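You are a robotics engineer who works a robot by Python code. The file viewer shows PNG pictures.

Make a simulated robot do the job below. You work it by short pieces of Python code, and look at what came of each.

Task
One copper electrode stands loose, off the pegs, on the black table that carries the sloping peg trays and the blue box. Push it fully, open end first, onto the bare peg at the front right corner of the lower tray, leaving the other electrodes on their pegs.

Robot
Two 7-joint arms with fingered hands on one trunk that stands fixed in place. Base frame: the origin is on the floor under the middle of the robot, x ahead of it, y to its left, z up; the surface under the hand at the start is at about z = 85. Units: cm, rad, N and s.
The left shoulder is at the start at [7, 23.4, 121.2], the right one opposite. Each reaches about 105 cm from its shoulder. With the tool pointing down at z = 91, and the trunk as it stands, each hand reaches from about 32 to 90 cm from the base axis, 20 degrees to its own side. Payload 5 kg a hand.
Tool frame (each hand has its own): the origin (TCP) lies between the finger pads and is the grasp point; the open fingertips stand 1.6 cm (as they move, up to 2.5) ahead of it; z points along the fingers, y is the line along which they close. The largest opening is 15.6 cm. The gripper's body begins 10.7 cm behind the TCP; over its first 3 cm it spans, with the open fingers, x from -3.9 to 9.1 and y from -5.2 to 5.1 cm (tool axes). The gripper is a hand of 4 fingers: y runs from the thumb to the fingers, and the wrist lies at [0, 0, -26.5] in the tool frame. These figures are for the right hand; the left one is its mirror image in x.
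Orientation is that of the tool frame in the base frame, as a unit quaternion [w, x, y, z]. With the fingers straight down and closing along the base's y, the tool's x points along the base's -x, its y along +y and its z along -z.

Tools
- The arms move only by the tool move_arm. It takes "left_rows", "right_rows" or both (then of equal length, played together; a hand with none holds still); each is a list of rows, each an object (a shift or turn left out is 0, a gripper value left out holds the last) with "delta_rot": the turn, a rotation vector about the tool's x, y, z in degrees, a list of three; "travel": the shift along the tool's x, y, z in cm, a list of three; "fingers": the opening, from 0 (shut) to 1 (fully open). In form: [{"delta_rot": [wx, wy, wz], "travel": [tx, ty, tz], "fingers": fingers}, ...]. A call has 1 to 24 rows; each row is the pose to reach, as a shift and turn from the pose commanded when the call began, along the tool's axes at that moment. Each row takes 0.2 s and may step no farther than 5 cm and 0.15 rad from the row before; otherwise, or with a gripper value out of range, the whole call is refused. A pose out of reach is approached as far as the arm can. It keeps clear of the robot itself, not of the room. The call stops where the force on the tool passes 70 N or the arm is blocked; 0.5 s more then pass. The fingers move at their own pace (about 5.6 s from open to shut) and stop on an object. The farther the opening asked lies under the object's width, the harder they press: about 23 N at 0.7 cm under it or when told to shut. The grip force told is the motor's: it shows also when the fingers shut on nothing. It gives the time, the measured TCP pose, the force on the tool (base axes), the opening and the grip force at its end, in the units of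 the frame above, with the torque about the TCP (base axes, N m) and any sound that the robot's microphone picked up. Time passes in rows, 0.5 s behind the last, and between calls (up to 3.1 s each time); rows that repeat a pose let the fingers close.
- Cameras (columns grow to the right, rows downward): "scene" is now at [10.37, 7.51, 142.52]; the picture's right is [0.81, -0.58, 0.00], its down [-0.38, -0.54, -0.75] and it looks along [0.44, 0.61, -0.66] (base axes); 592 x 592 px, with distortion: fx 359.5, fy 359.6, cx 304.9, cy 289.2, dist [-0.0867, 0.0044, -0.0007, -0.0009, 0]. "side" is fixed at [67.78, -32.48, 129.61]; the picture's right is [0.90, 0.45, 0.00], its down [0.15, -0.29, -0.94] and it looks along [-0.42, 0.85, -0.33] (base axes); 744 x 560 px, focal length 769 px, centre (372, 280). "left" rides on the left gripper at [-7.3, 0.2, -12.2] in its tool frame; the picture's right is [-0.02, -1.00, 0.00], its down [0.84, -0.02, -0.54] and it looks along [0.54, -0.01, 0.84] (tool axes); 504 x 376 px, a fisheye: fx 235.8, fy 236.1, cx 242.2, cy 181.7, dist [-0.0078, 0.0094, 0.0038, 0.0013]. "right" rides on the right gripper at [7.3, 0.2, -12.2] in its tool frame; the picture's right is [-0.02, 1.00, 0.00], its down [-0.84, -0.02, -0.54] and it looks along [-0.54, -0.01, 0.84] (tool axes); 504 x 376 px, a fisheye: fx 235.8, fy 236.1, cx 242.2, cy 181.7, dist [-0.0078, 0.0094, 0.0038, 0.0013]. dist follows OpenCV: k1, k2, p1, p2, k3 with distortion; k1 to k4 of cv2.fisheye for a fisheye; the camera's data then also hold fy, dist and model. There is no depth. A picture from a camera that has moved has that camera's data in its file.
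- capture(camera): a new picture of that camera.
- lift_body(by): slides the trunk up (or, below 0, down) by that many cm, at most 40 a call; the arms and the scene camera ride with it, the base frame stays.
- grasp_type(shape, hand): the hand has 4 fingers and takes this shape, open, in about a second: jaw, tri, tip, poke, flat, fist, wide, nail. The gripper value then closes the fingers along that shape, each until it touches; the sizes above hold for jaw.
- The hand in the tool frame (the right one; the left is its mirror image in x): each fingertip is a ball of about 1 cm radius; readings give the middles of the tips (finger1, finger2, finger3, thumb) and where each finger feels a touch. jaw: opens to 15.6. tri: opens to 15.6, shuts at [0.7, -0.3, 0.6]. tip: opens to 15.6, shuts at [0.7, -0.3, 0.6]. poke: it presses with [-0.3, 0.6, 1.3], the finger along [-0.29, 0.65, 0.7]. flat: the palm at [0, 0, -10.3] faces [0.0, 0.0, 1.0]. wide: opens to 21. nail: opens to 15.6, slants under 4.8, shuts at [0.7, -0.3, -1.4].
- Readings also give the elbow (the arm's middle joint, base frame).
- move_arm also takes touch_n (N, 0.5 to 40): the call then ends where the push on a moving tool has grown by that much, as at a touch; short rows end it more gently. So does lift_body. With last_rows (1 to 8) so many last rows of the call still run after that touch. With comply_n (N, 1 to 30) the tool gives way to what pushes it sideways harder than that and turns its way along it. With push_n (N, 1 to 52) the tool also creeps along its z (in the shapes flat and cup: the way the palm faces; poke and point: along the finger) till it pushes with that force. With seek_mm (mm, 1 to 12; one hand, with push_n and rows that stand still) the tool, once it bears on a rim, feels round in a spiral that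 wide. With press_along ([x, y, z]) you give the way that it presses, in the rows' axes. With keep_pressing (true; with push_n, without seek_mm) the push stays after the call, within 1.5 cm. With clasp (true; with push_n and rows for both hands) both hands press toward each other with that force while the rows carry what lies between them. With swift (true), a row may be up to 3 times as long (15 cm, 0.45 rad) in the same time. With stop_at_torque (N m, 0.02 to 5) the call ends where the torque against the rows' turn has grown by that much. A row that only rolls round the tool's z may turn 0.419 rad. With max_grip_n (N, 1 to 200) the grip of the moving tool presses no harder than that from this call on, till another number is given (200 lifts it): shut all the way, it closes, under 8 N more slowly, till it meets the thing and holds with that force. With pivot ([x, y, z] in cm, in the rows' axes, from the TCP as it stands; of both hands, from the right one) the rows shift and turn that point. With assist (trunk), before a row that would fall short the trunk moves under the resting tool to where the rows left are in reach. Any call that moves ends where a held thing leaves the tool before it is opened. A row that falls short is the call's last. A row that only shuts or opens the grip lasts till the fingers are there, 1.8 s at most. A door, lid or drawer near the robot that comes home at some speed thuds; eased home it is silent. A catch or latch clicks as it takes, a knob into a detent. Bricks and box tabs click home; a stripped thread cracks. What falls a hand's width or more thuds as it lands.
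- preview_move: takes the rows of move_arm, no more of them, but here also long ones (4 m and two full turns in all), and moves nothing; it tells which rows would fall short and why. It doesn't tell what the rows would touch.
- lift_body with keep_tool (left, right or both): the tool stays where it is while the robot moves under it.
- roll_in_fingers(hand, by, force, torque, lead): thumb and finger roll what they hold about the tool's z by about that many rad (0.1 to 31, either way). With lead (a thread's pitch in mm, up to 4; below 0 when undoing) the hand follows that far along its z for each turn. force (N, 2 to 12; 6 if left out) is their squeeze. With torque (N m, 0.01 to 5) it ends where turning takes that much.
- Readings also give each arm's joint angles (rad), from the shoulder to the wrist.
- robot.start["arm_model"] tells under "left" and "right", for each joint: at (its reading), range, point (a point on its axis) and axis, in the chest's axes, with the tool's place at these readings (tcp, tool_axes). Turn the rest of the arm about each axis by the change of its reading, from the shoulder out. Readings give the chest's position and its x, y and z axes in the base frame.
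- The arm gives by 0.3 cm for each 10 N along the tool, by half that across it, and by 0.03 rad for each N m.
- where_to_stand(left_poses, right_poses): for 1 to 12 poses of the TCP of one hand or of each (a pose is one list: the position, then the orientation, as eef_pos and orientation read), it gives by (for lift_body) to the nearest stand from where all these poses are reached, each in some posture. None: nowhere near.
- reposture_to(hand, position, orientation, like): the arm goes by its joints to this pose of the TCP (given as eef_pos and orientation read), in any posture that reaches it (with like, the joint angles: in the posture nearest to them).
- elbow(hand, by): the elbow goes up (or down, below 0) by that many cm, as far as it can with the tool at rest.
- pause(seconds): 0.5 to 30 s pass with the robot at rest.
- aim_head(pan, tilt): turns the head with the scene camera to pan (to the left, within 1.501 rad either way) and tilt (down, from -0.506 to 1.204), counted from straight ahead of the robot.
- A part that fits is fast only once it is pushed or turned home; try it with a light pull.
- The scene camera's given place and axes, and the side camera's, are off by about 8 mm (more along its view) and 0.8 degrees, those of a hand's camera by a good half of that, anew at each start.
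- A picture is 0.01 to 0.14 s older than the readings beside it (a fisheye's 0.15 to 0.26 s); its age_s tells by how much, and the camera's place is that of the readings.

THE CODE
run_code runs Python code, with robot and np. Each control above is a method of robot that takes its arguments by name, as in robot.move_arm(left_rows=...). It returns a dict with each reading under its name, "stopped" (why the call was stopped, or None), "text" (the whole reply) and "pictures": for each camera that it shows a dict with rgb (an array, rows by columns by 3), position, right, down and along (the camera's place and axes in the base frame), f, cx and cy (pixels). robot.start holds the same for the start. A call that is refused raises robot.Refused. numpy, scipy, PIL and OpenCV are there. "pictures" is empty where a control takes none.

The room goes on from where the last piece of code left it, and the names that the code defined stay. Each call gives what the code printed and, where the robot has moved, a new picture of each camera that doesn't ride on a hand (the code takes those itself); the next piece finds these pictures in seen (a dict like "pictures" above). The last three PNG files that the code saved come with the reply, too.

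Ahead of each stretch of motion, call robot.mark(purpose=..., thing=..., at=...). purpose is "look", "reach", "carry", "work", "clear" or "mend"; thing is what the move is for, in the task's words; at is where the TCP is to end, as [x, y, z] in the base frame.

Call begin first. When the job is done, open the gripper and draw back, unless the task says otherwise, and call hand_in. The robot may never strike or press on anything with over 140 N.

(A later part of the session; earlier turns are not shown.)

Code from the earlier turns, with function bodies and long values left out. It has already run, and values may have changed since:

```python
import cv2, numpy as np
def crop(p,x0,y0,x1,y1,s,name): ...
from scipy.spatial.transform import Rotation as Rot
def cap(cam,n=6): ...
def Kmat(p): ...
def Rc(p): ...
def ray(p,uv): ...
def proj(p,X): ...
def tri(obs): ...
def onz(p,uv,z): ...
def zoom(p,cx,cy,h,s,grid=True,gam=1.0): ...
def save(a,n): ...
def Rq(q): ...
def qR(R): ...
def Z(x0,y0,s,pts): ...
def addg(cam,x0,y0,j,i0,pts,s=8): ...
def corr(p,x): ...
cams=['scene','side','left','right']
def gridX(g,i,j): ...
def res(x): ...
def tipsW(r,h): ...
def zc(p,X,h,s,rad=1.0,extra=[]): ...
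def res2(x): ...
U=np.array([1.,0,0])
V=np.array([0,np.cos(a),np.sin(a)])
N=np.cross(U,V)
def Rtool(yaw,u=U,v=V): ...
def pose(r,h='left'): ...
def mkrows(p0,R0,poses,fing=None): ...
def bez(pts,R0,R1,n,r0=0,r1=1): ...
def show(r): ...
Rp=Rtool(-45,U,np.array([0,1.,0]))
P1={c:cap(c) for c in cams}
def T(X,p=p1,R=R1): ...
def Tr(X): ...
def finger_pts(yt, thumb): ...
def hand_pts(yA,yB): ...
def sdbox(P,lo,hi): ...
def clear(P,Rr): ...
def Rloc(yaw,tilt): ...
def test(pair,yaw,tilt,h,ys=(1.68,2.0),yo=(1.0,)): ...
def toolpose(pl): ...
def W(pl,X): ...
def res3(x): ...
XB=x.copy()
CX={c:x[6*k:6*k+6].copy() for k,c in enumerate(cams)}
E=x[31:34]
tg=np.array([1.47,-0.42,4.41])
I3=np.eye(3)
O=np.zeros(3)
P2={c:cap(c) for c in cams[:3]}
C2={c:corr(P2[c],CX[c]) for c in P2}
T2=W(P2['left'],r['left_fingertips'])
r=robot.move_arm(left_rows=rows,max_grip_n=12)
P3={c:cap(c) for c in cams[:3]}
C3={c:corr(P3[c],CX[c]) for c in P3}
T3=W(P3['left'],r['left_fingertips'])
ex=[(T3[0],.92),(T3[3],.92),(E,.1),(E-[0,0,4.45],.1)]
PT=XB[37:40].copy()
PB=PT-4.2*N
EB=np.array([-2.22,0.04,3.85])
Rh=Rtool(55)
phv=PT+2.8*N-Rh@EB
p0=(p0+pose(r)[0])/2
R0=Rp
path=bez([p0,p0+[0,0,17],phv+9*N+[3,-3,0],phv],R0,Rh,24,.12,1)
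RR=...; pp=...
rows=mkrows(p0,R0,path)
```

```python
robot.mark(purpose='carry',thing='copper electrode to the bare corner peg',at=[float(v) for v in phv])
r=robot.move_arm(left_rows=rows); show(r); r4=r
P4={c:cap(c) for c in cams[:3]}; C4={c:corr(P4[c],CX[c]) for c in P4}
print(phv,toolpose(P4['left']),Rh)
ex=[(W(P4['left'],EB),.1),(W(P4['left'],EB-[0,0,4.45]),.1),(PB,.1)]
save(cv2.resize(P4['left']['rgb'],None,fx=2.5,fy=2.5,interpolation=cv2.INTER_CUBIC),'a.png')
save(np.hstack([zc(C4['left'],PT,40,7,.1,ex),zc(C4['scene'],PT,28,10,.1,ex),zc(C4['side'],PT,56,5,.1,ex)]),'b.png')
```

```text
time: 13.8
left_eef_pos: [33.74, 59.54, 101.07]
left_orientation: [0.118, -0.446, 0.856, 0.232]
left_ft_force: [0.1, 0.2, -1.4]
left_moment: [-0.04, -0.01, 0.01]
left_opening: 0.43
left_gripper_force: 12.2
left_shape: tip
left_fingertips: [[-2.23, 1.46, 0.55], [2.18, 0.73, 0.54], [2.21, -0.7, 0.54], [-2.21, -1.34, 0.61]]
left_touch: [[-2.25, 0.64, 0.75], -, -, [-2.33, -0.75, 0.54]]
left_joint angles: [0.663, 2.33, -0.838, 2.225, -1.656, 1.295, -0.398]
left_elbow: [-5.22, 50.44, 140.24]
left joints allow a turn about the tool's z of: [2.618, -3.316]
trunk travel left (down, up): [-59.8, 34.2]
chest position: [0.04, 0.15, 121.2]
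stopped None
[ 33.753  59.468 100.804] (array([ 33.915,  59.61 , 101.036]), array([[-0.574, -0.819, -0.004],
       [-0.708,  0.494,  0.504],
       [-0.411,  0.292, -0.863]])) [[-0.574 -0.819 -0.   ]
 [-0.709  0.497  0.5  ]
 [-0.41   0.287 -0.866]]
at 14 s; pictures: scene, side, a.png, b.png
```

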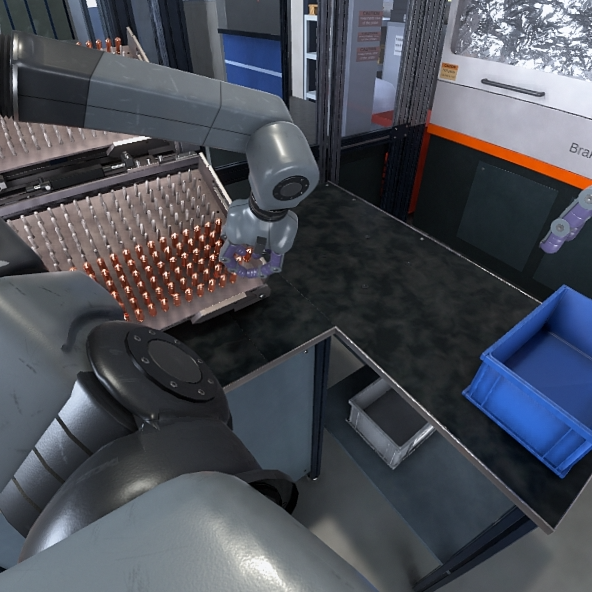

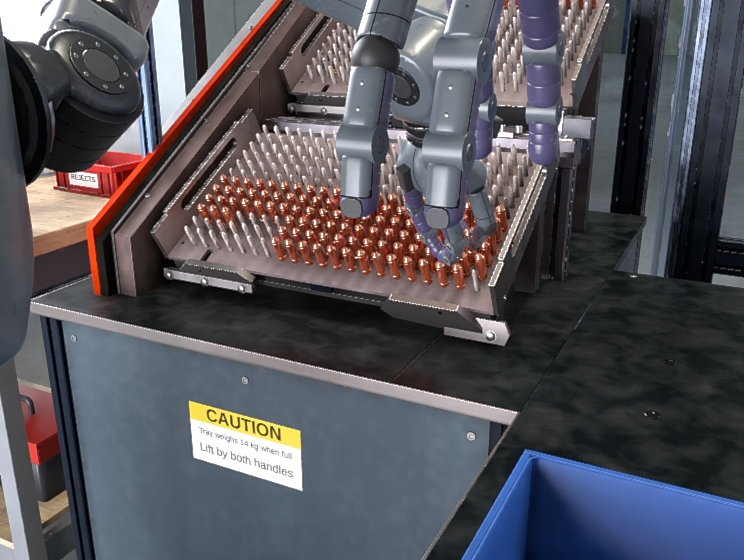

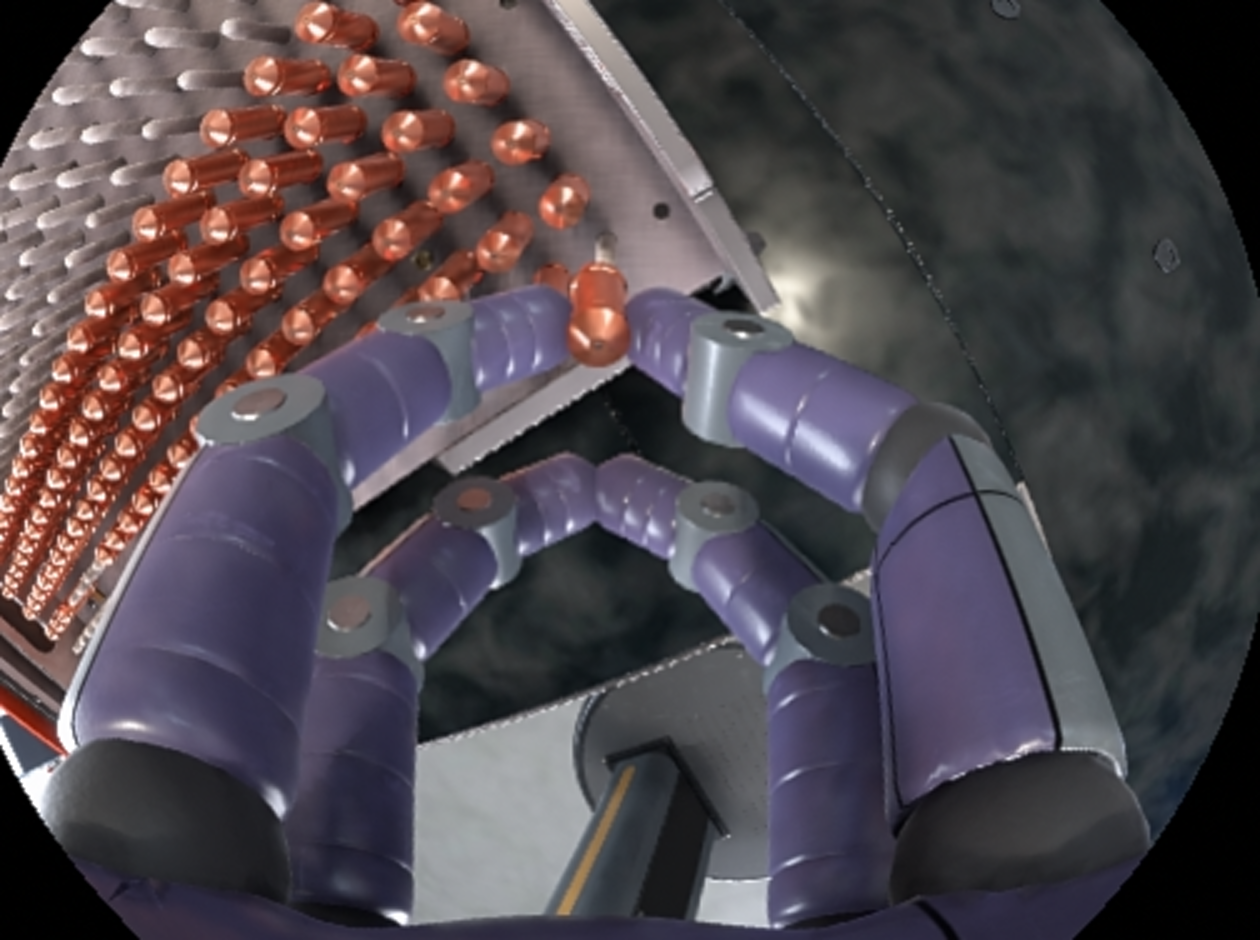

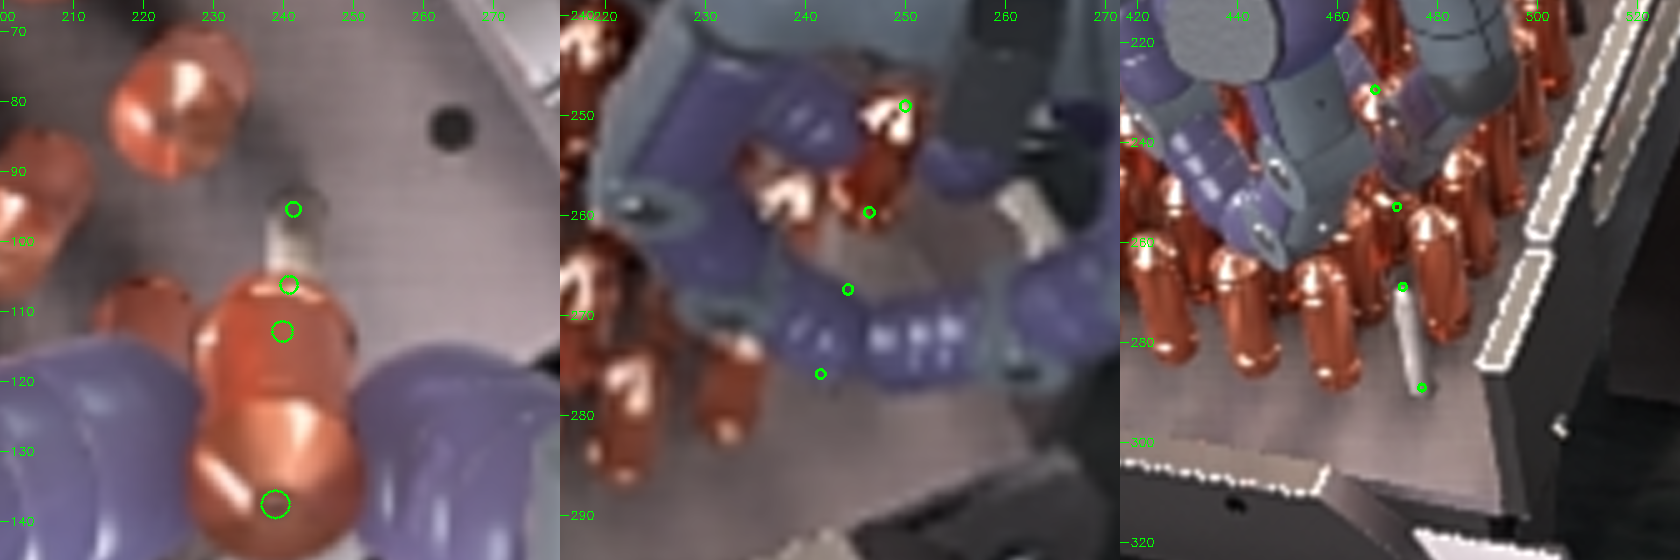

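```python
P4['left']=cap('left',16); C4['left']=corr(P4['left'],CX['left'])
def over(p,cx,cy,h,s,pts,col=(0,255,0),im=None):
    if im is None: im=zoom(p,cx,cy,h,s)
    for q in np.atleast_2d(proj(p,pts)): cv2.circle(im,(int((q[0]-cx+h)*s+s/2),int((q[1]-cy+h)*s+s/2)),1,col,-1)
    return im
def circ(X,rad,a=U,b=V,n=36): return [X+rad*(np.cos(t)*a+np.sin(t)*b) for t in np.linspace(0,2*np.pi,n,endpoint=False)]
pts=[]
for i in range(7):
    for j in range(6):
        B=PB-2.5*i*U+2.48*j*V
        if (i,j)!=(0,0): pts+=[B+4.5*N]+circ(B+3.85*N,.66,n=20)
pts+=circ(PB,.35,n=16)
save(over(C4['left'],170,90,100,7,pts)[70:],'a.png')
save(np.hstack([zoom(P4['left'],238,112,40,10),zoom(P3['left'],238,112,40,10)]),'b.png')
print(T(PT,*toolpose(P4['left'])),T(PB,*toolpose(P4['left'])))
```

```text
[-1.919 -0.005  6.785] [-1.911 -0.031 10.985]
at 14 s; pictures: a.png, b.png
```

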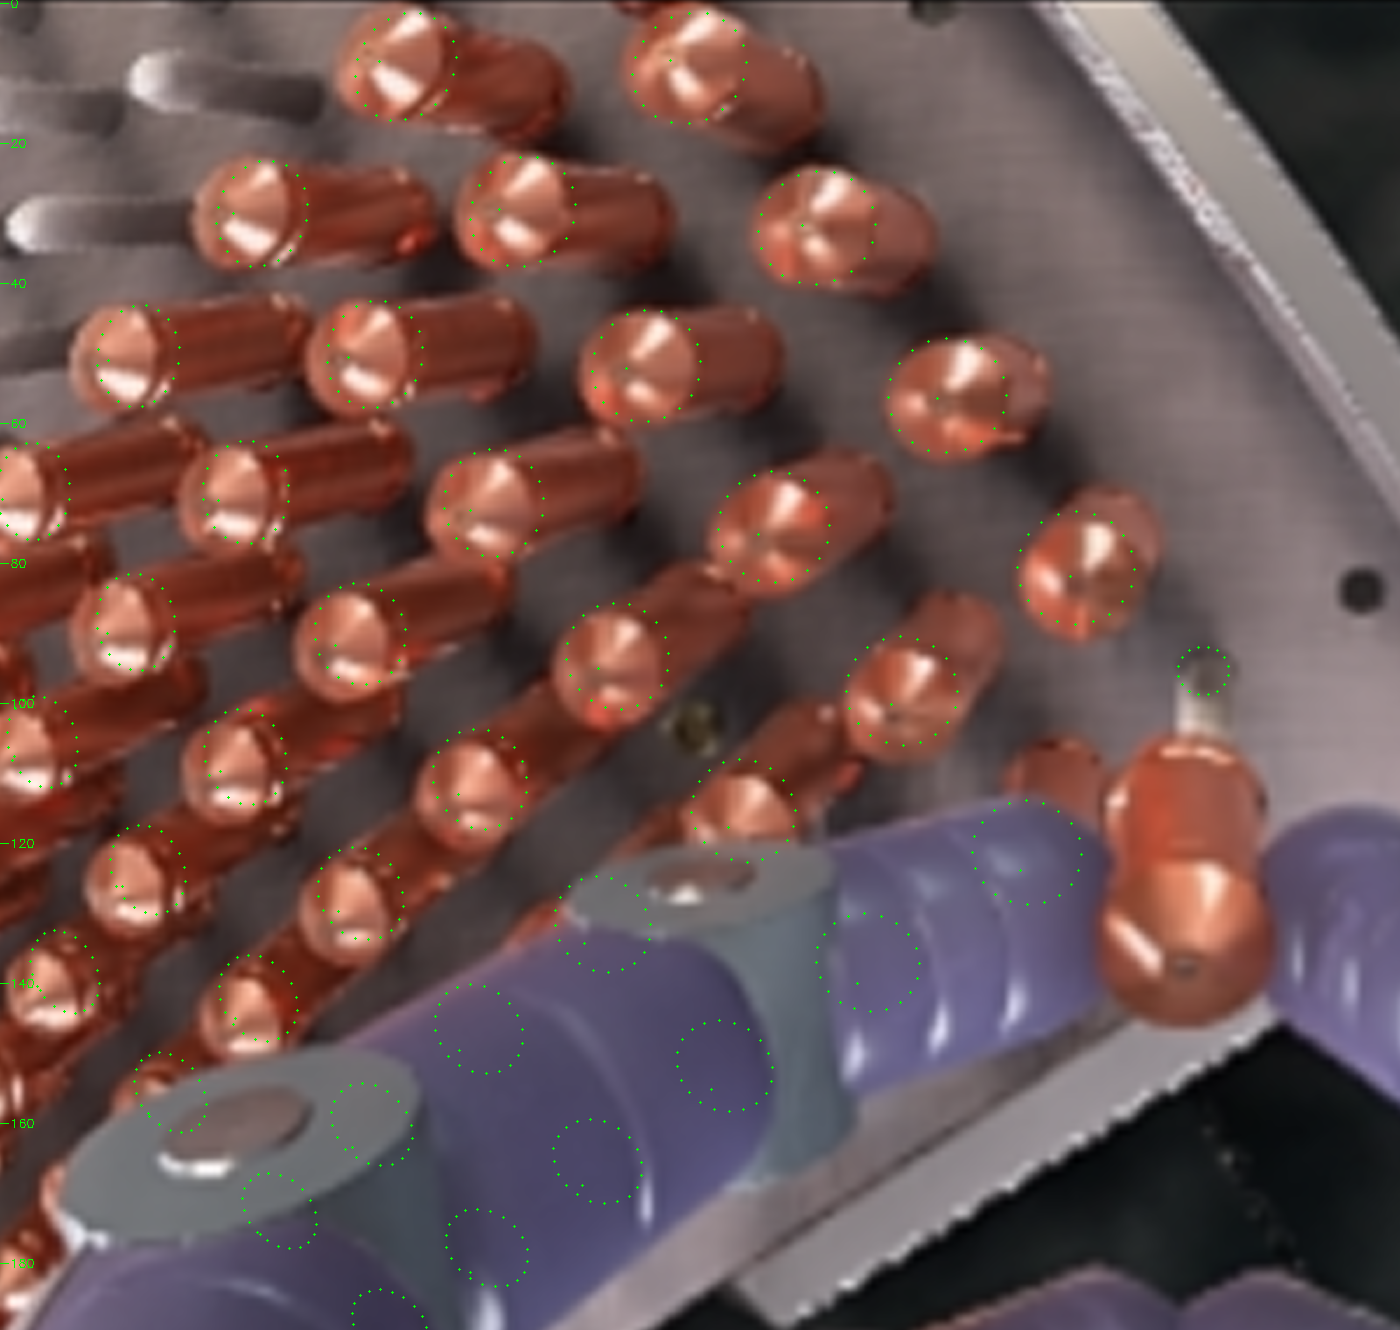

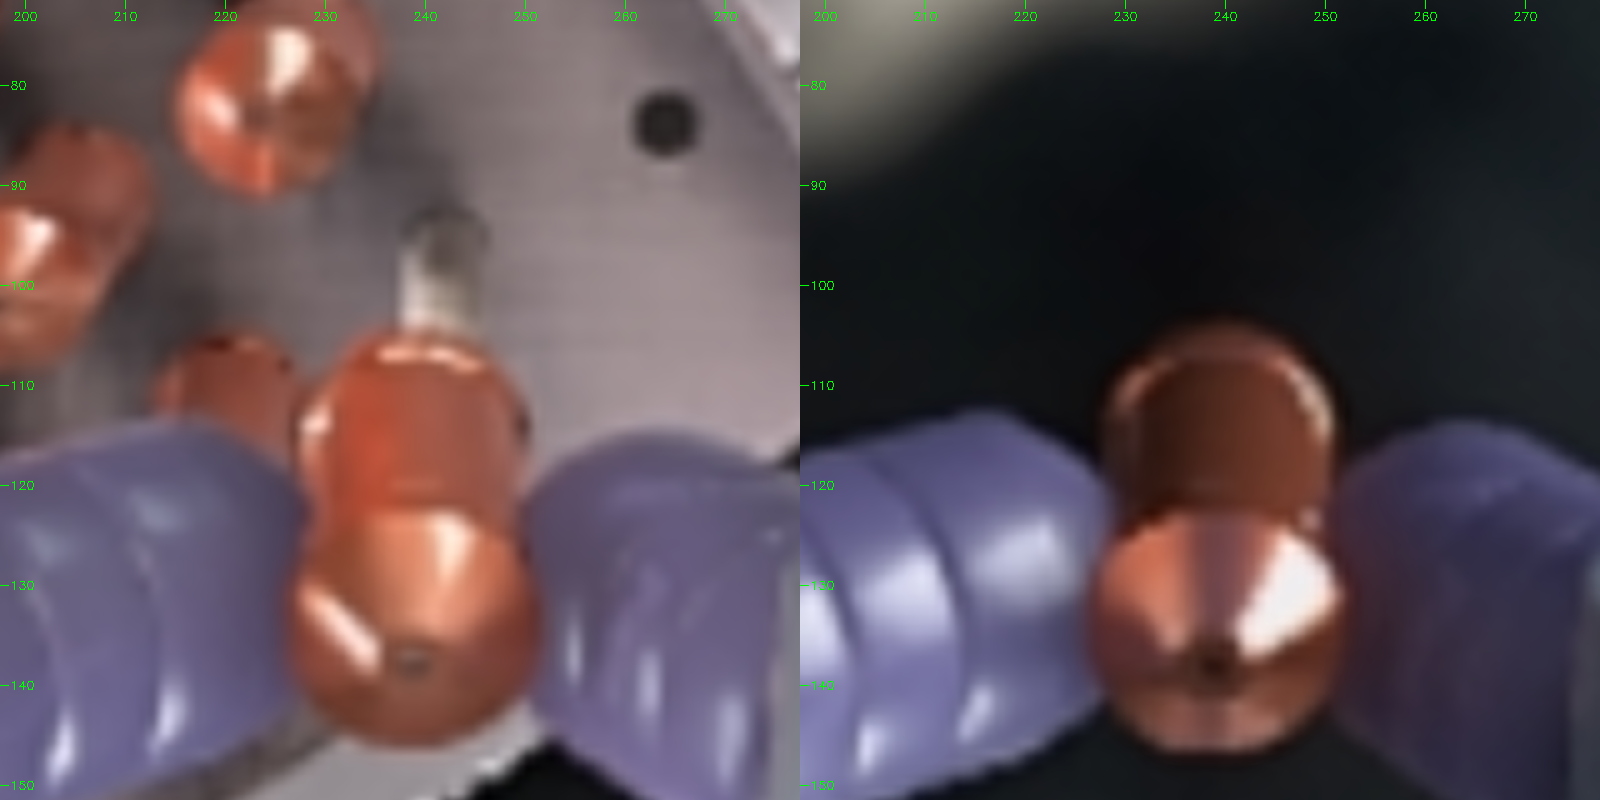

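```python
def intool(pl,uv,z):
    c=corr(pl,CX['left']);p,R=toolpose(pl);d=ray(c,uv)@R;o=T(c['position'],p,R);return o+d*(z-o[2])/d[2]
print(intool(P3['left'],(239.3,114.8),3.6),intool(P3['left'],(238.9,137.7),-.6))
eb=intool(P4['left'],(238.8,115.6),3.6);et=intool(P4['left'],(238.7,137.7),-.6);pb=intool(P4['left'],(241.6,95.7),10.98)
print(eb,et,pb)
tg=np.array([-1.89-eb[0],-0.02-eb[1],2.55]);print(tg)
assert np.abs(tg[:2]).max()<.4
robot.mark(purpose='carry',thing='copper electrode to the bare corner peg',at=[float(v) for v in W(P4['left'],tg)])
r=robot.move_arm(left_rows=mkrows(O,I3,bez([O,tg*[1,1,.4],tg],I3,I3,5))); show(r); r5=r
P5={c:cap(c,10) for c in cams[:3]}; C5={c:corr(P5[c],CX[c]) for c in P5}
print(T(PT,*toolpose(P5['left'])),T(PT,*pose(r)))
ex=[(W(P5['left'],eb+[0,0,.25]),.1),(W(P5['left'],et),.1),(PB,.1)]
save(over(C5['left'],200,90,70,10,pts),'a.png')
save(np.hstack([zc(C5['scene'],PT,20,16,.1,ex),zc(C5['side'],PT,32,10,.1,ex)]),'b.png')
```

```text
[-2.155  0.074  3.6  ] [-2.212  0.038 -0.6  ]
[-2.097  0.105  3.6  ] [-2.212  0.046 -0.6  ] [-1.881 -0.052 10.98 ]
[ 0.207 -0.125  2.55 ]
time: 15.1
left_eef_pos: [33.76, 60.54, 98.58]
left_orientation: [0.118, -0.445, 0.856, 0.233]
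left_ft_force: [-0.2, -0.8, 0.4]
left_moment: [0.0, 0.04, -0.02]
left_opening: 0.49
left_gripper_force: 11.6
left_shape: tip
left_fingertips: [[-2.24, 1.4, 0.66], [2.18, 0.73, 0.54], [2.21, -0.7, 0.54], [-2.21, -1.34, 0.61]]
left_touch: [[-2.28, 0.72, 0.62], -, -, [-2.28, -0.64, 0.57]]
left_joint angles: [0.637, 2.304, -0.878, 2.21, -1.702, 1.251, -0.379]
left_elbow: [-4.25, 50.94, 139.99]
left joints allow a turn about the tool's z of: [2.618, -3.316]
trunk travel left (down, up): [-59.8, 34.2]
chest position: [0.02, 0.14, 121.2]
stopped None
[-2.265  0.234  4.101] [-2.362  0.126  4.192]
at 15 s; pictures: scene, side, a.png, b.png
```

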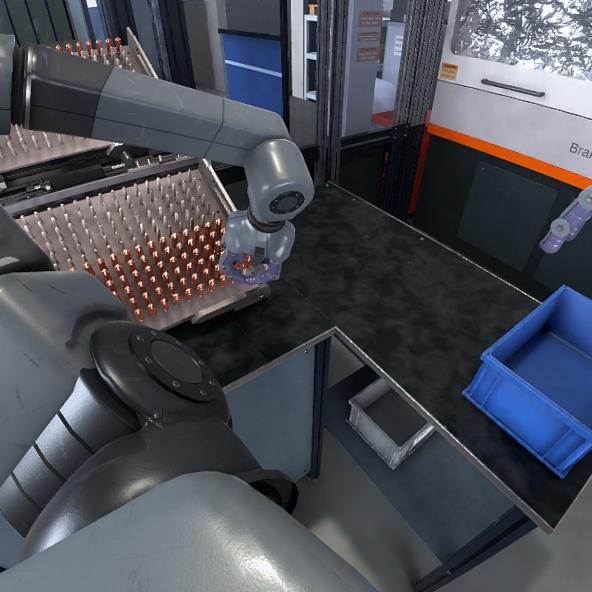

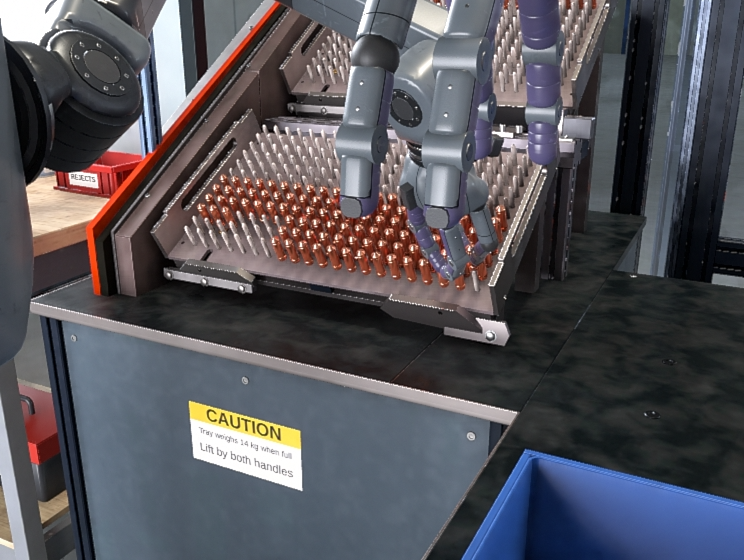

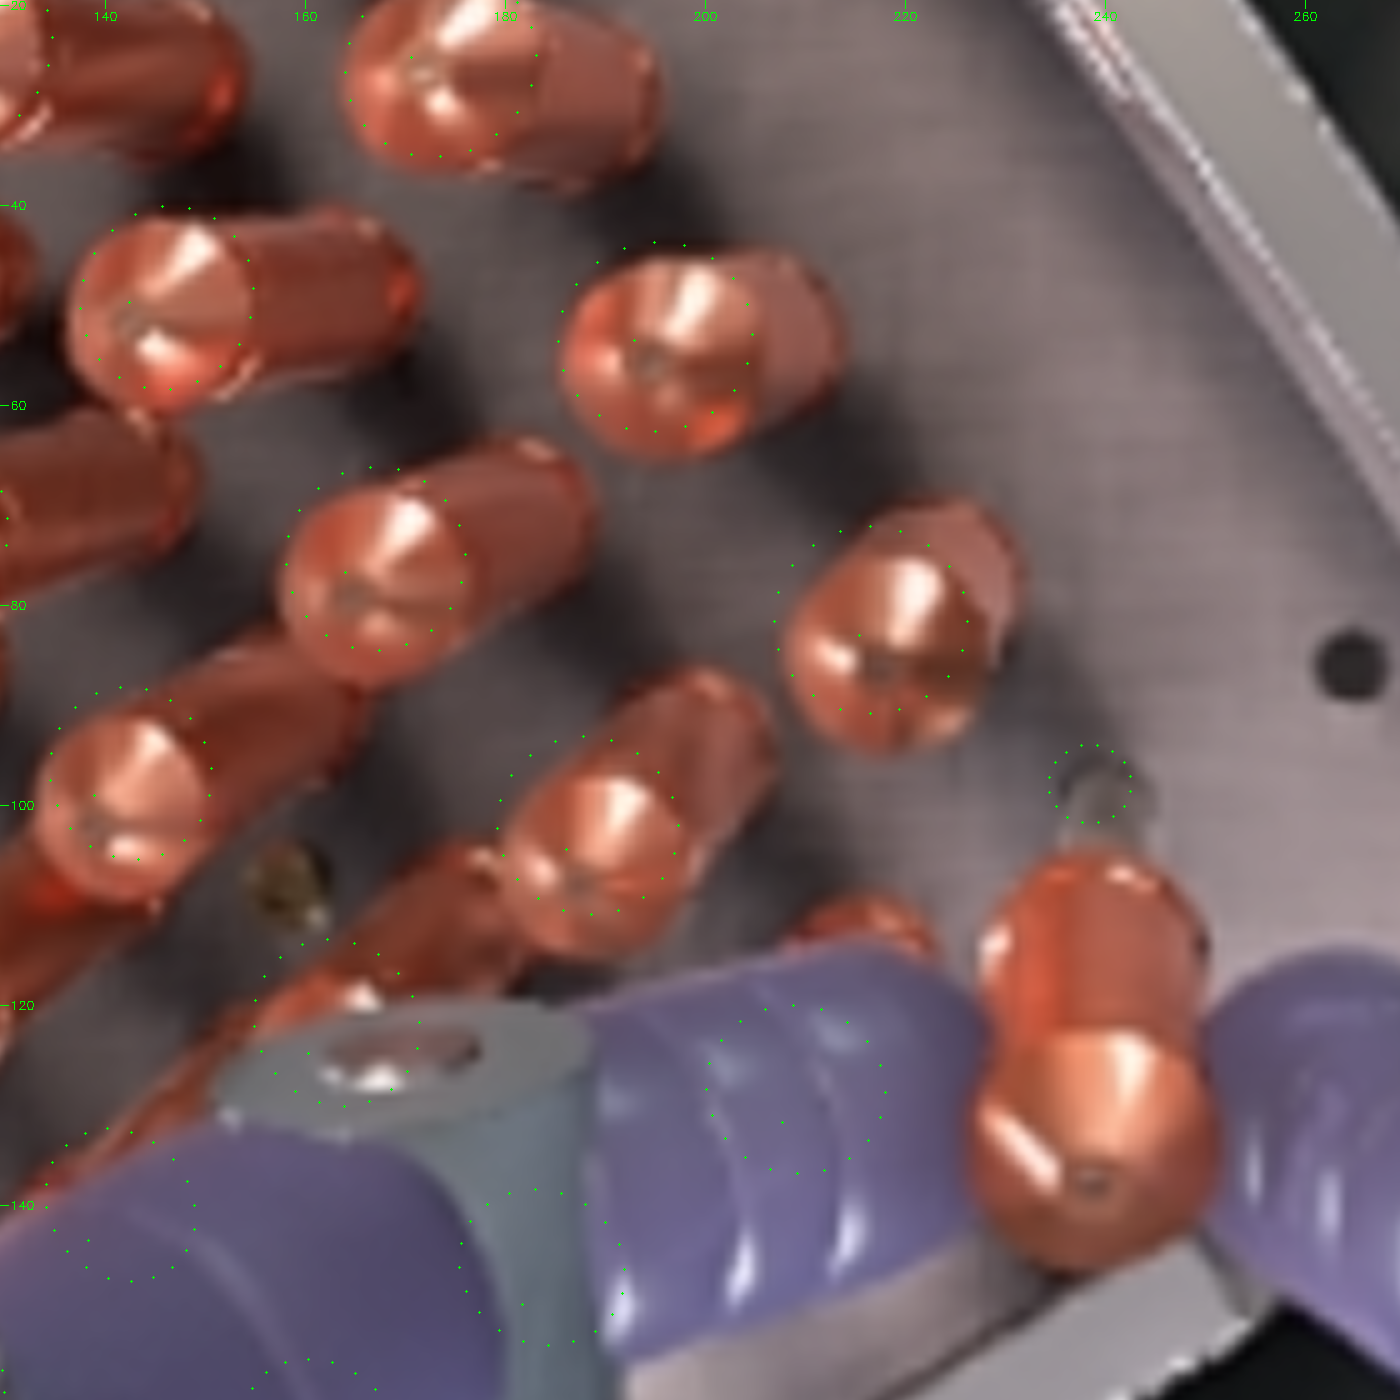

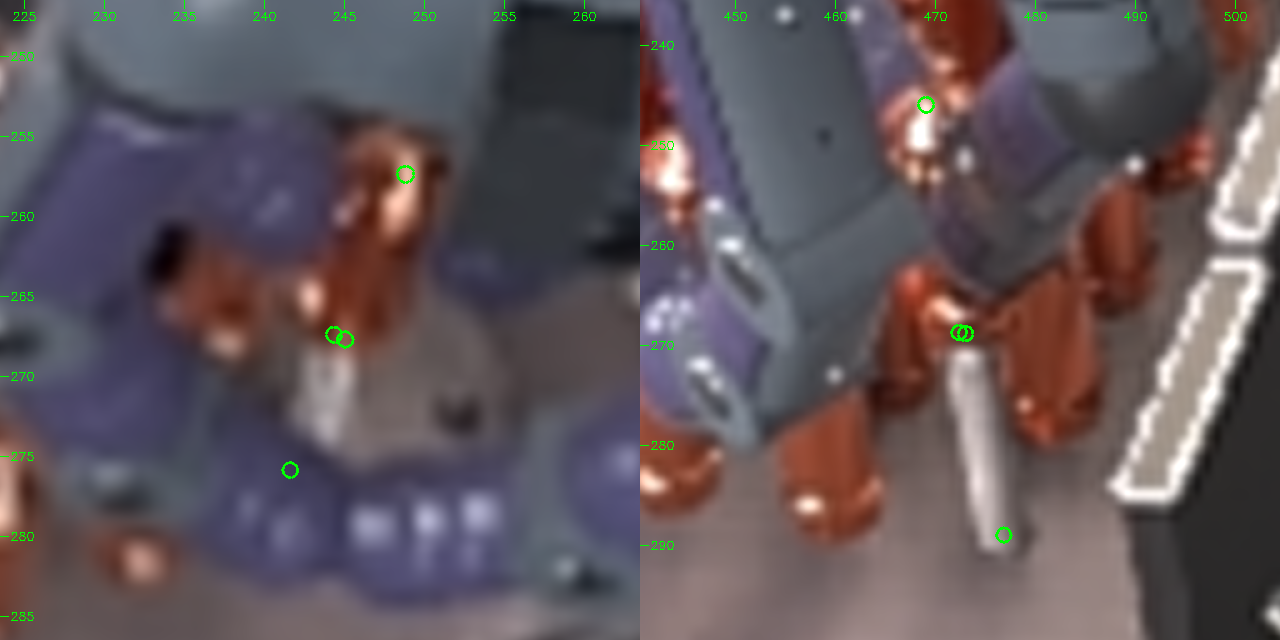

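```python
tg=np.array([0.06,0.06,2.9])
robot.mark(purpose='work',thing='push the copper electrode onto the bare corner peg',at=[float(v) for v in W(P5['left'],tg)])
zs=[.2,.4,.6,.8,1.05,1.35,1.7,2.05,2.4,2.7,2.9]
rows=[{'travel':[float(v) for v in tg*z/2.9]} for z in zs]
r=robot.move_arm(left_rows=rows,touch_n=6); show(r); r6=r
P6={c:cap(c,10) for c in cams[:3]}; C6={c:corr(P6[c],CX[c]) for c in P6}
print(T(PB,*toolpose(P6['left'])),T(PB,*pose(r)),np.array(r['left_ft_force'])@Rh)
save(over(C6['left'],220,100,60,9,pts),'a.png')
save(np.hstack([zoom(C6['scene'],244,267,20,16),zoom(C6['side'],472,268,32,10)]),'b.png')
```

```text
time: 17.8
left_eef_pos: [33.74, 61.99, 95.98]
left_orientation: [0.118, -0.445, 0.856, 0.233]
left_ft_force: [-0.4, -0.2, 0.0]
left_moment: [-0.02, 0.03, -0.03]
left_opening: 0.51
left_gripper_force: 12.4
left_shape: tip
left_fingertips: [[-2.24, 1.4, 0.66], [2.18, 0.73, 0.54], [2.21, -0.7, 0.54], [-2.21, -1.34, 0.61]]
left_touch: [[-2.22, 0.7, 0.52], -, -, [-2.25, -0.57, 0.56]]
left_joint angles: [0.611, 2.276, -0.923, 2.182, -1.747, 1.203, -0.365]
left_elbow: [-3.1, 51.85, 139.18]
left joints allow a turn about the tool's z of: [2.618, -3.491]
trunk travel left (down, up): [-59.8, 34.2]
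chest position: [0.01, 0.14, 121.2]
stopped None
[-2.3    0.171  5.5  ] [-2.408  0.126  5.415] [ 0.371  0.228 -0.1  ]
at 18 s; pictures: scene, side, a.png, b.png
```

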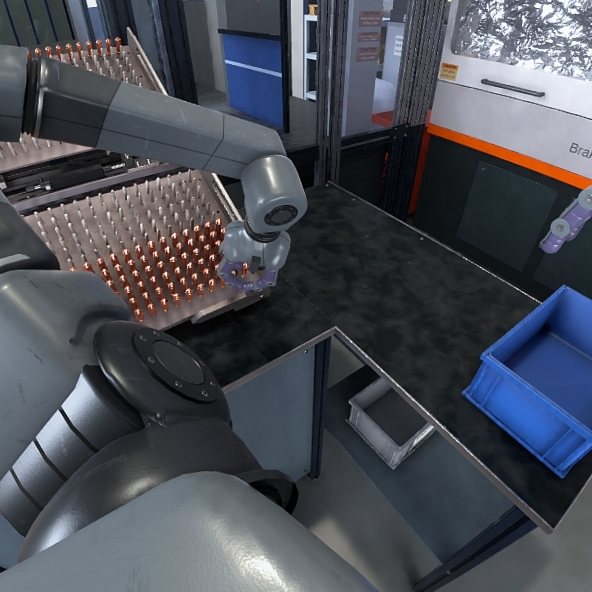

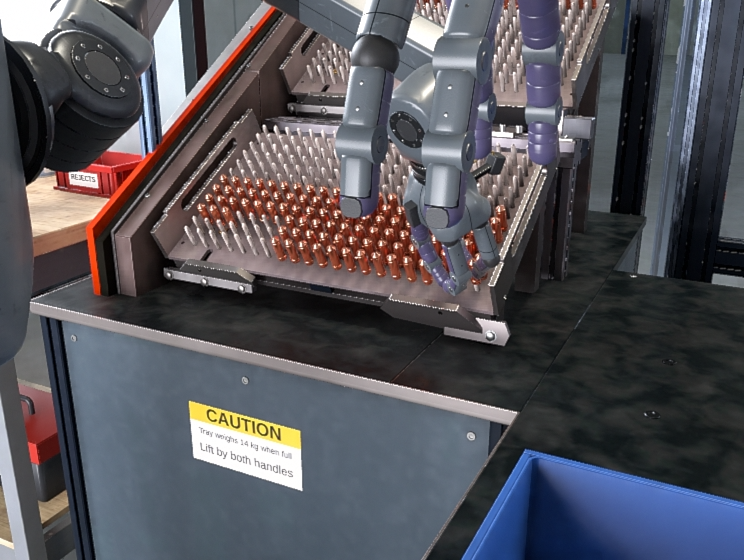

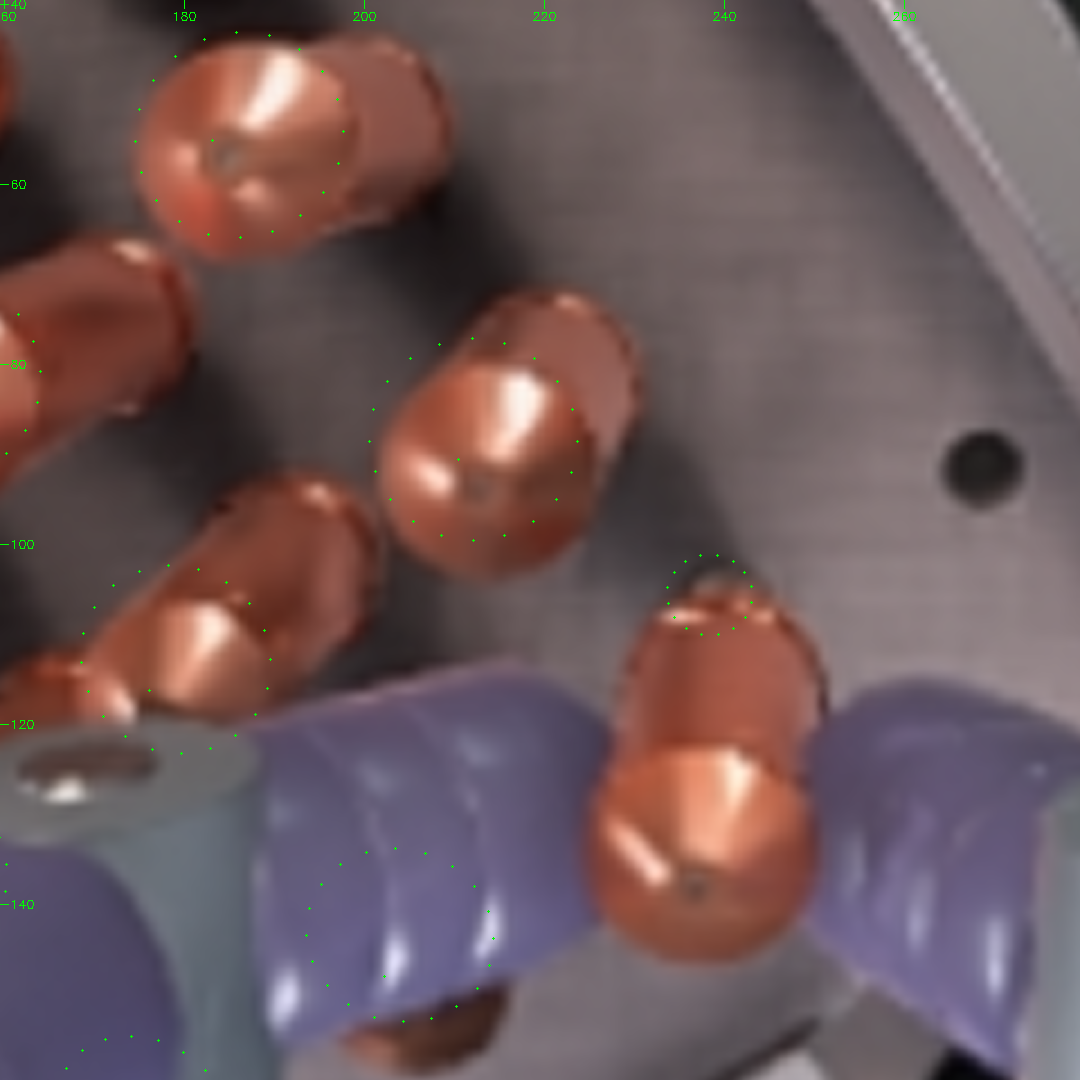

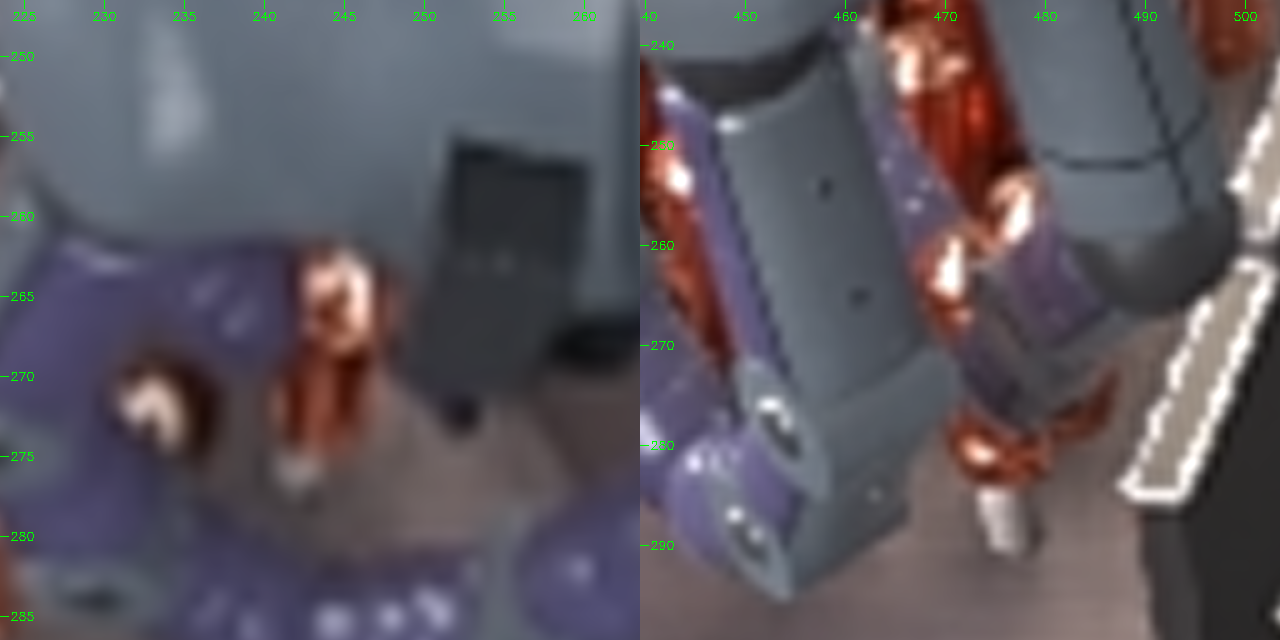

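```python
r=robot.move_arm(left_rows=[{'fingers':0.11}]); show(r); r7=r
P7={c:cap(c,10) for c in cams[:3]}; C7={c:corr(P7[c],CX[c]) for c in P7}
print(T(PB,*toolpose(P7['left'])),np.array(r['left_ft_force'])@Rh)
pts2=pts+[PB+4.5*N]+circ(PB+3.85*N,.66,n=20)
save(over(C7['left'],220,100,60,9,pts2),'a.png')
save(np.hstack([zoom(C7['scene'],244,267,20,16),zoom(C7['side'],472,268,32,10)]),'b.png')
```

```text
time: 18.8
left_eef_pos: [33.77, 61.99, 96.02]
left_orientation: [0.119, -0.445, 0.856, 0.233]
left_ft_force: [0.9, -0.8, 0.7]
left_mean force: [0.14, 0.3, -0.25]
left_moment: [0.01, -0.04, -0.02]
left_opening: 1.61
left_gripper_force: 0.0
left_shape: tip
left_fingertips: [[-2.28, 1.91, 0.69], [2.22, 1.38, 0.48], [2.2, -1.38, 0.49], [-2.2, -1.84, 0.6]]
left_touch: [[-1.39, 2.02, 1.19], -, -, -]
left_joint angles: [0.611, 2.276, -0.923, 2.183, -1.747, 1.203, -0.365]
left_elbow: [-3.12, 51.98, 139.33]
left joints allow a turn about the tool's z of: [2.618, -3.491]
trunk travel left (down, up): [-59.8, 34.2]
chest position: [0.02, 0.14, 121.2]
stopped None
[-2.264  0.184  5.536] [-0.235 -0.934 -1.006]
at 19 s; pictures: scene, side, a.png, b.png
```

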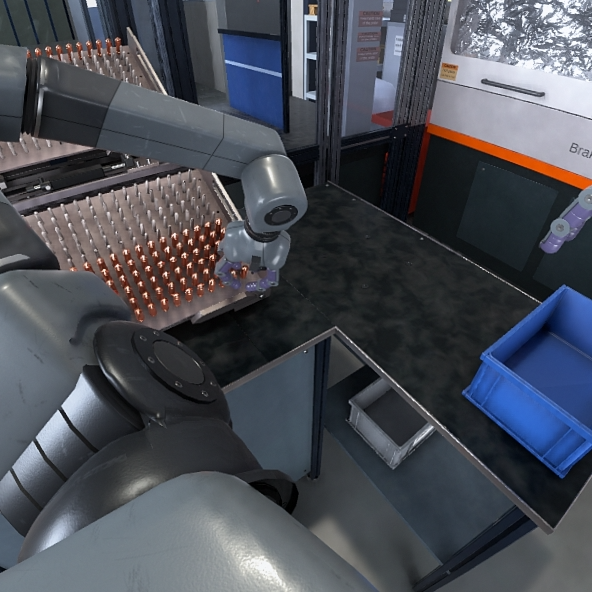

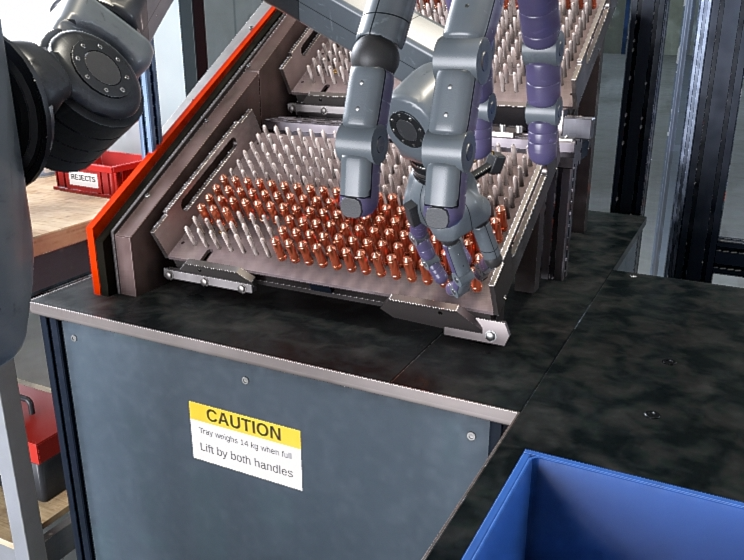

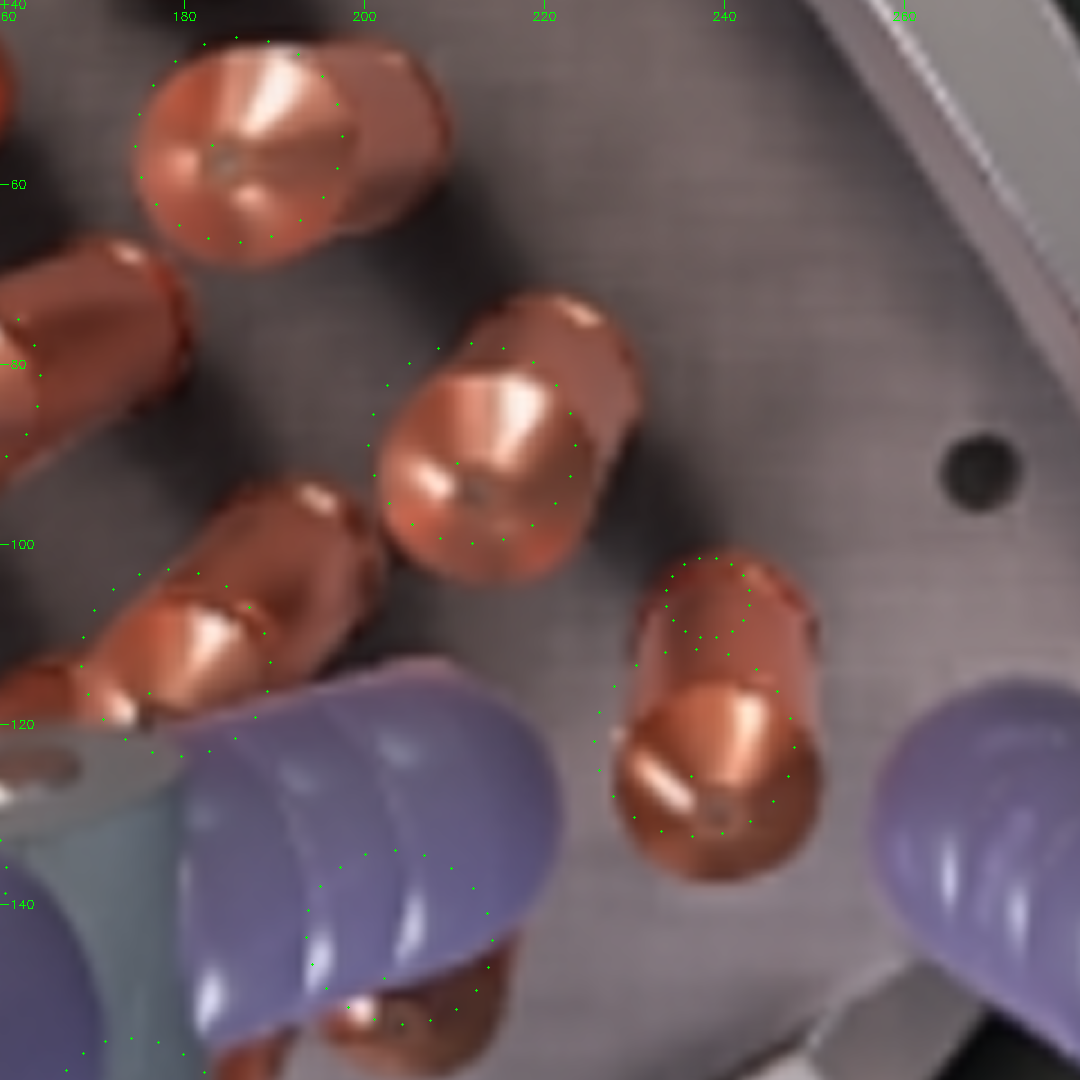

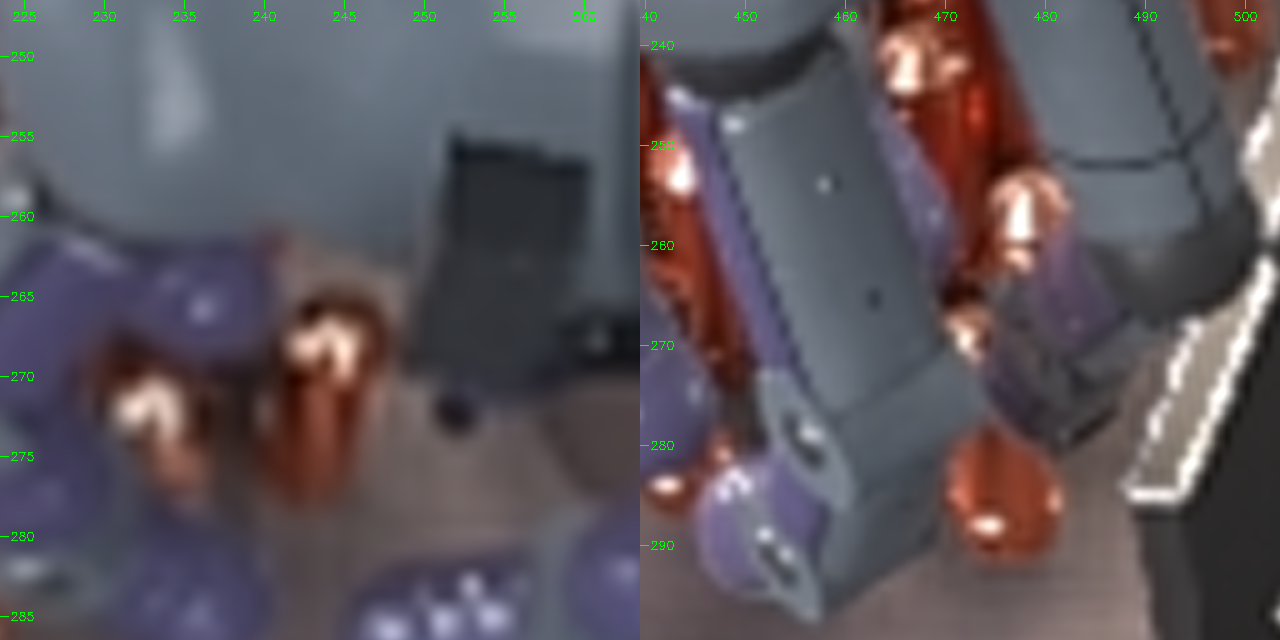

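```python
robot.mark(purpose='work',thing='push the copper electrode fully onto the peg',at=[float(v) for v in W(P7['left'],[0,0,-.1])])
r=robot.move_arm(left_rows=[{'travel':[0,0,-.5]},{'travel':[0,0,-1.0]},{'travel':[0,0,-1.1],'fingers':0.0}]); show(r)
print()
if r['stopped'] is None and r['left_opening']<0.6:
    r=robot.move_arm(left_rows=[{'travel':[0,0,z]} for z in [.25,.45,.6,.75,.9,1.05,1.2,1.3]],touch_n=8); show(r)
r8=r
P8={c:cap(c,10) for c in cams[:3]}; C8={c:corr(P8[c],CX[c]) for c in P8}
print(T(PB,*toolpose(P8['left'])),np.array(r['left_ft_force'])@Rh)
save(over(C8['left'],220,100,60,9,pts2),'a.png')
save(np.hstack([zoom(C8['scene'],244,267,20,16),zoom(C8['side'],472,268,32,10)]),'b.png')
```

```text
time: 20.8
left_eef_pos: [33.63, 61.4, 97.08]
left_orientation: [0.119, -0.445, 0.856, 0.233]
left_ft_force: [-0.2, 0.2, 0.3]
left_moment: [-0.02, -0.02, -0.03]
left_opening: 0.0
left_gripper_force: 3.2
left_shape: tip
left_fingertips: [[-2.17, 0.97, 0.66], [2.26, 0.81, 0.73], [2.2, -0.78, 0.76], [-2.18, -0.67, 0.61]]
left_joint angles: [0.62, 2.29, -0.908, 2.196, -1.73, 1.218, -0.368]
left_elbow: [-3.46, 51.4, 139.57]
left joints allow a turn about the tool's z of: [2.618, -3.316]
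trunk travel left (down, up): [-59.8, 34.2]
chest position: [0.02, 0.14, 121.2]
stopped None

time: 22.9
left_eef_pos: [33.65, 61.67, 96.53]
left_orientation: [0.123, -0.444, 0.856, 0.234]
left_ft_force: [1.2, -2.9, 2.7]
left_moment: [0.05, -0.02, -0.06]
left_opening: 0.0
left_gripper_force: 5.3
left_shape: tip
left_fingertips: [[-2.27, 0.87, 0.58], [2.21, 0.69, 0.63], [2.19, -0.7, 0.59], [-2.19, -0.54, 0.6]]
left_joint angles: [0.613, 2.285, -0.92, 2.194, -1.747, 1.199, -0.361]
left_elbow: [-3.52, 51.77, 139.32]
left joints allow a turn about the tool's z of: [2.618, -3.316]
trunk travel left (down, up): [-59.8, 34.2]
chest position: [0.16, 0.09, 121.17]
stopped in row 8 (left hand): the force on the tool changed by as much as was asked; the commanded pose now lies on the row's line, as far along as the tool got
stopped stopped in row 8 (left hand): the force on the tool changed by as much as was asked; the commanded pose now lies on the row's line, as far along as the tool got
[-2.237  0.199  6.213] [ 0.263 -1.649 -3.788]
at 23 s; pictures: scene, side, a.png, b.png
```

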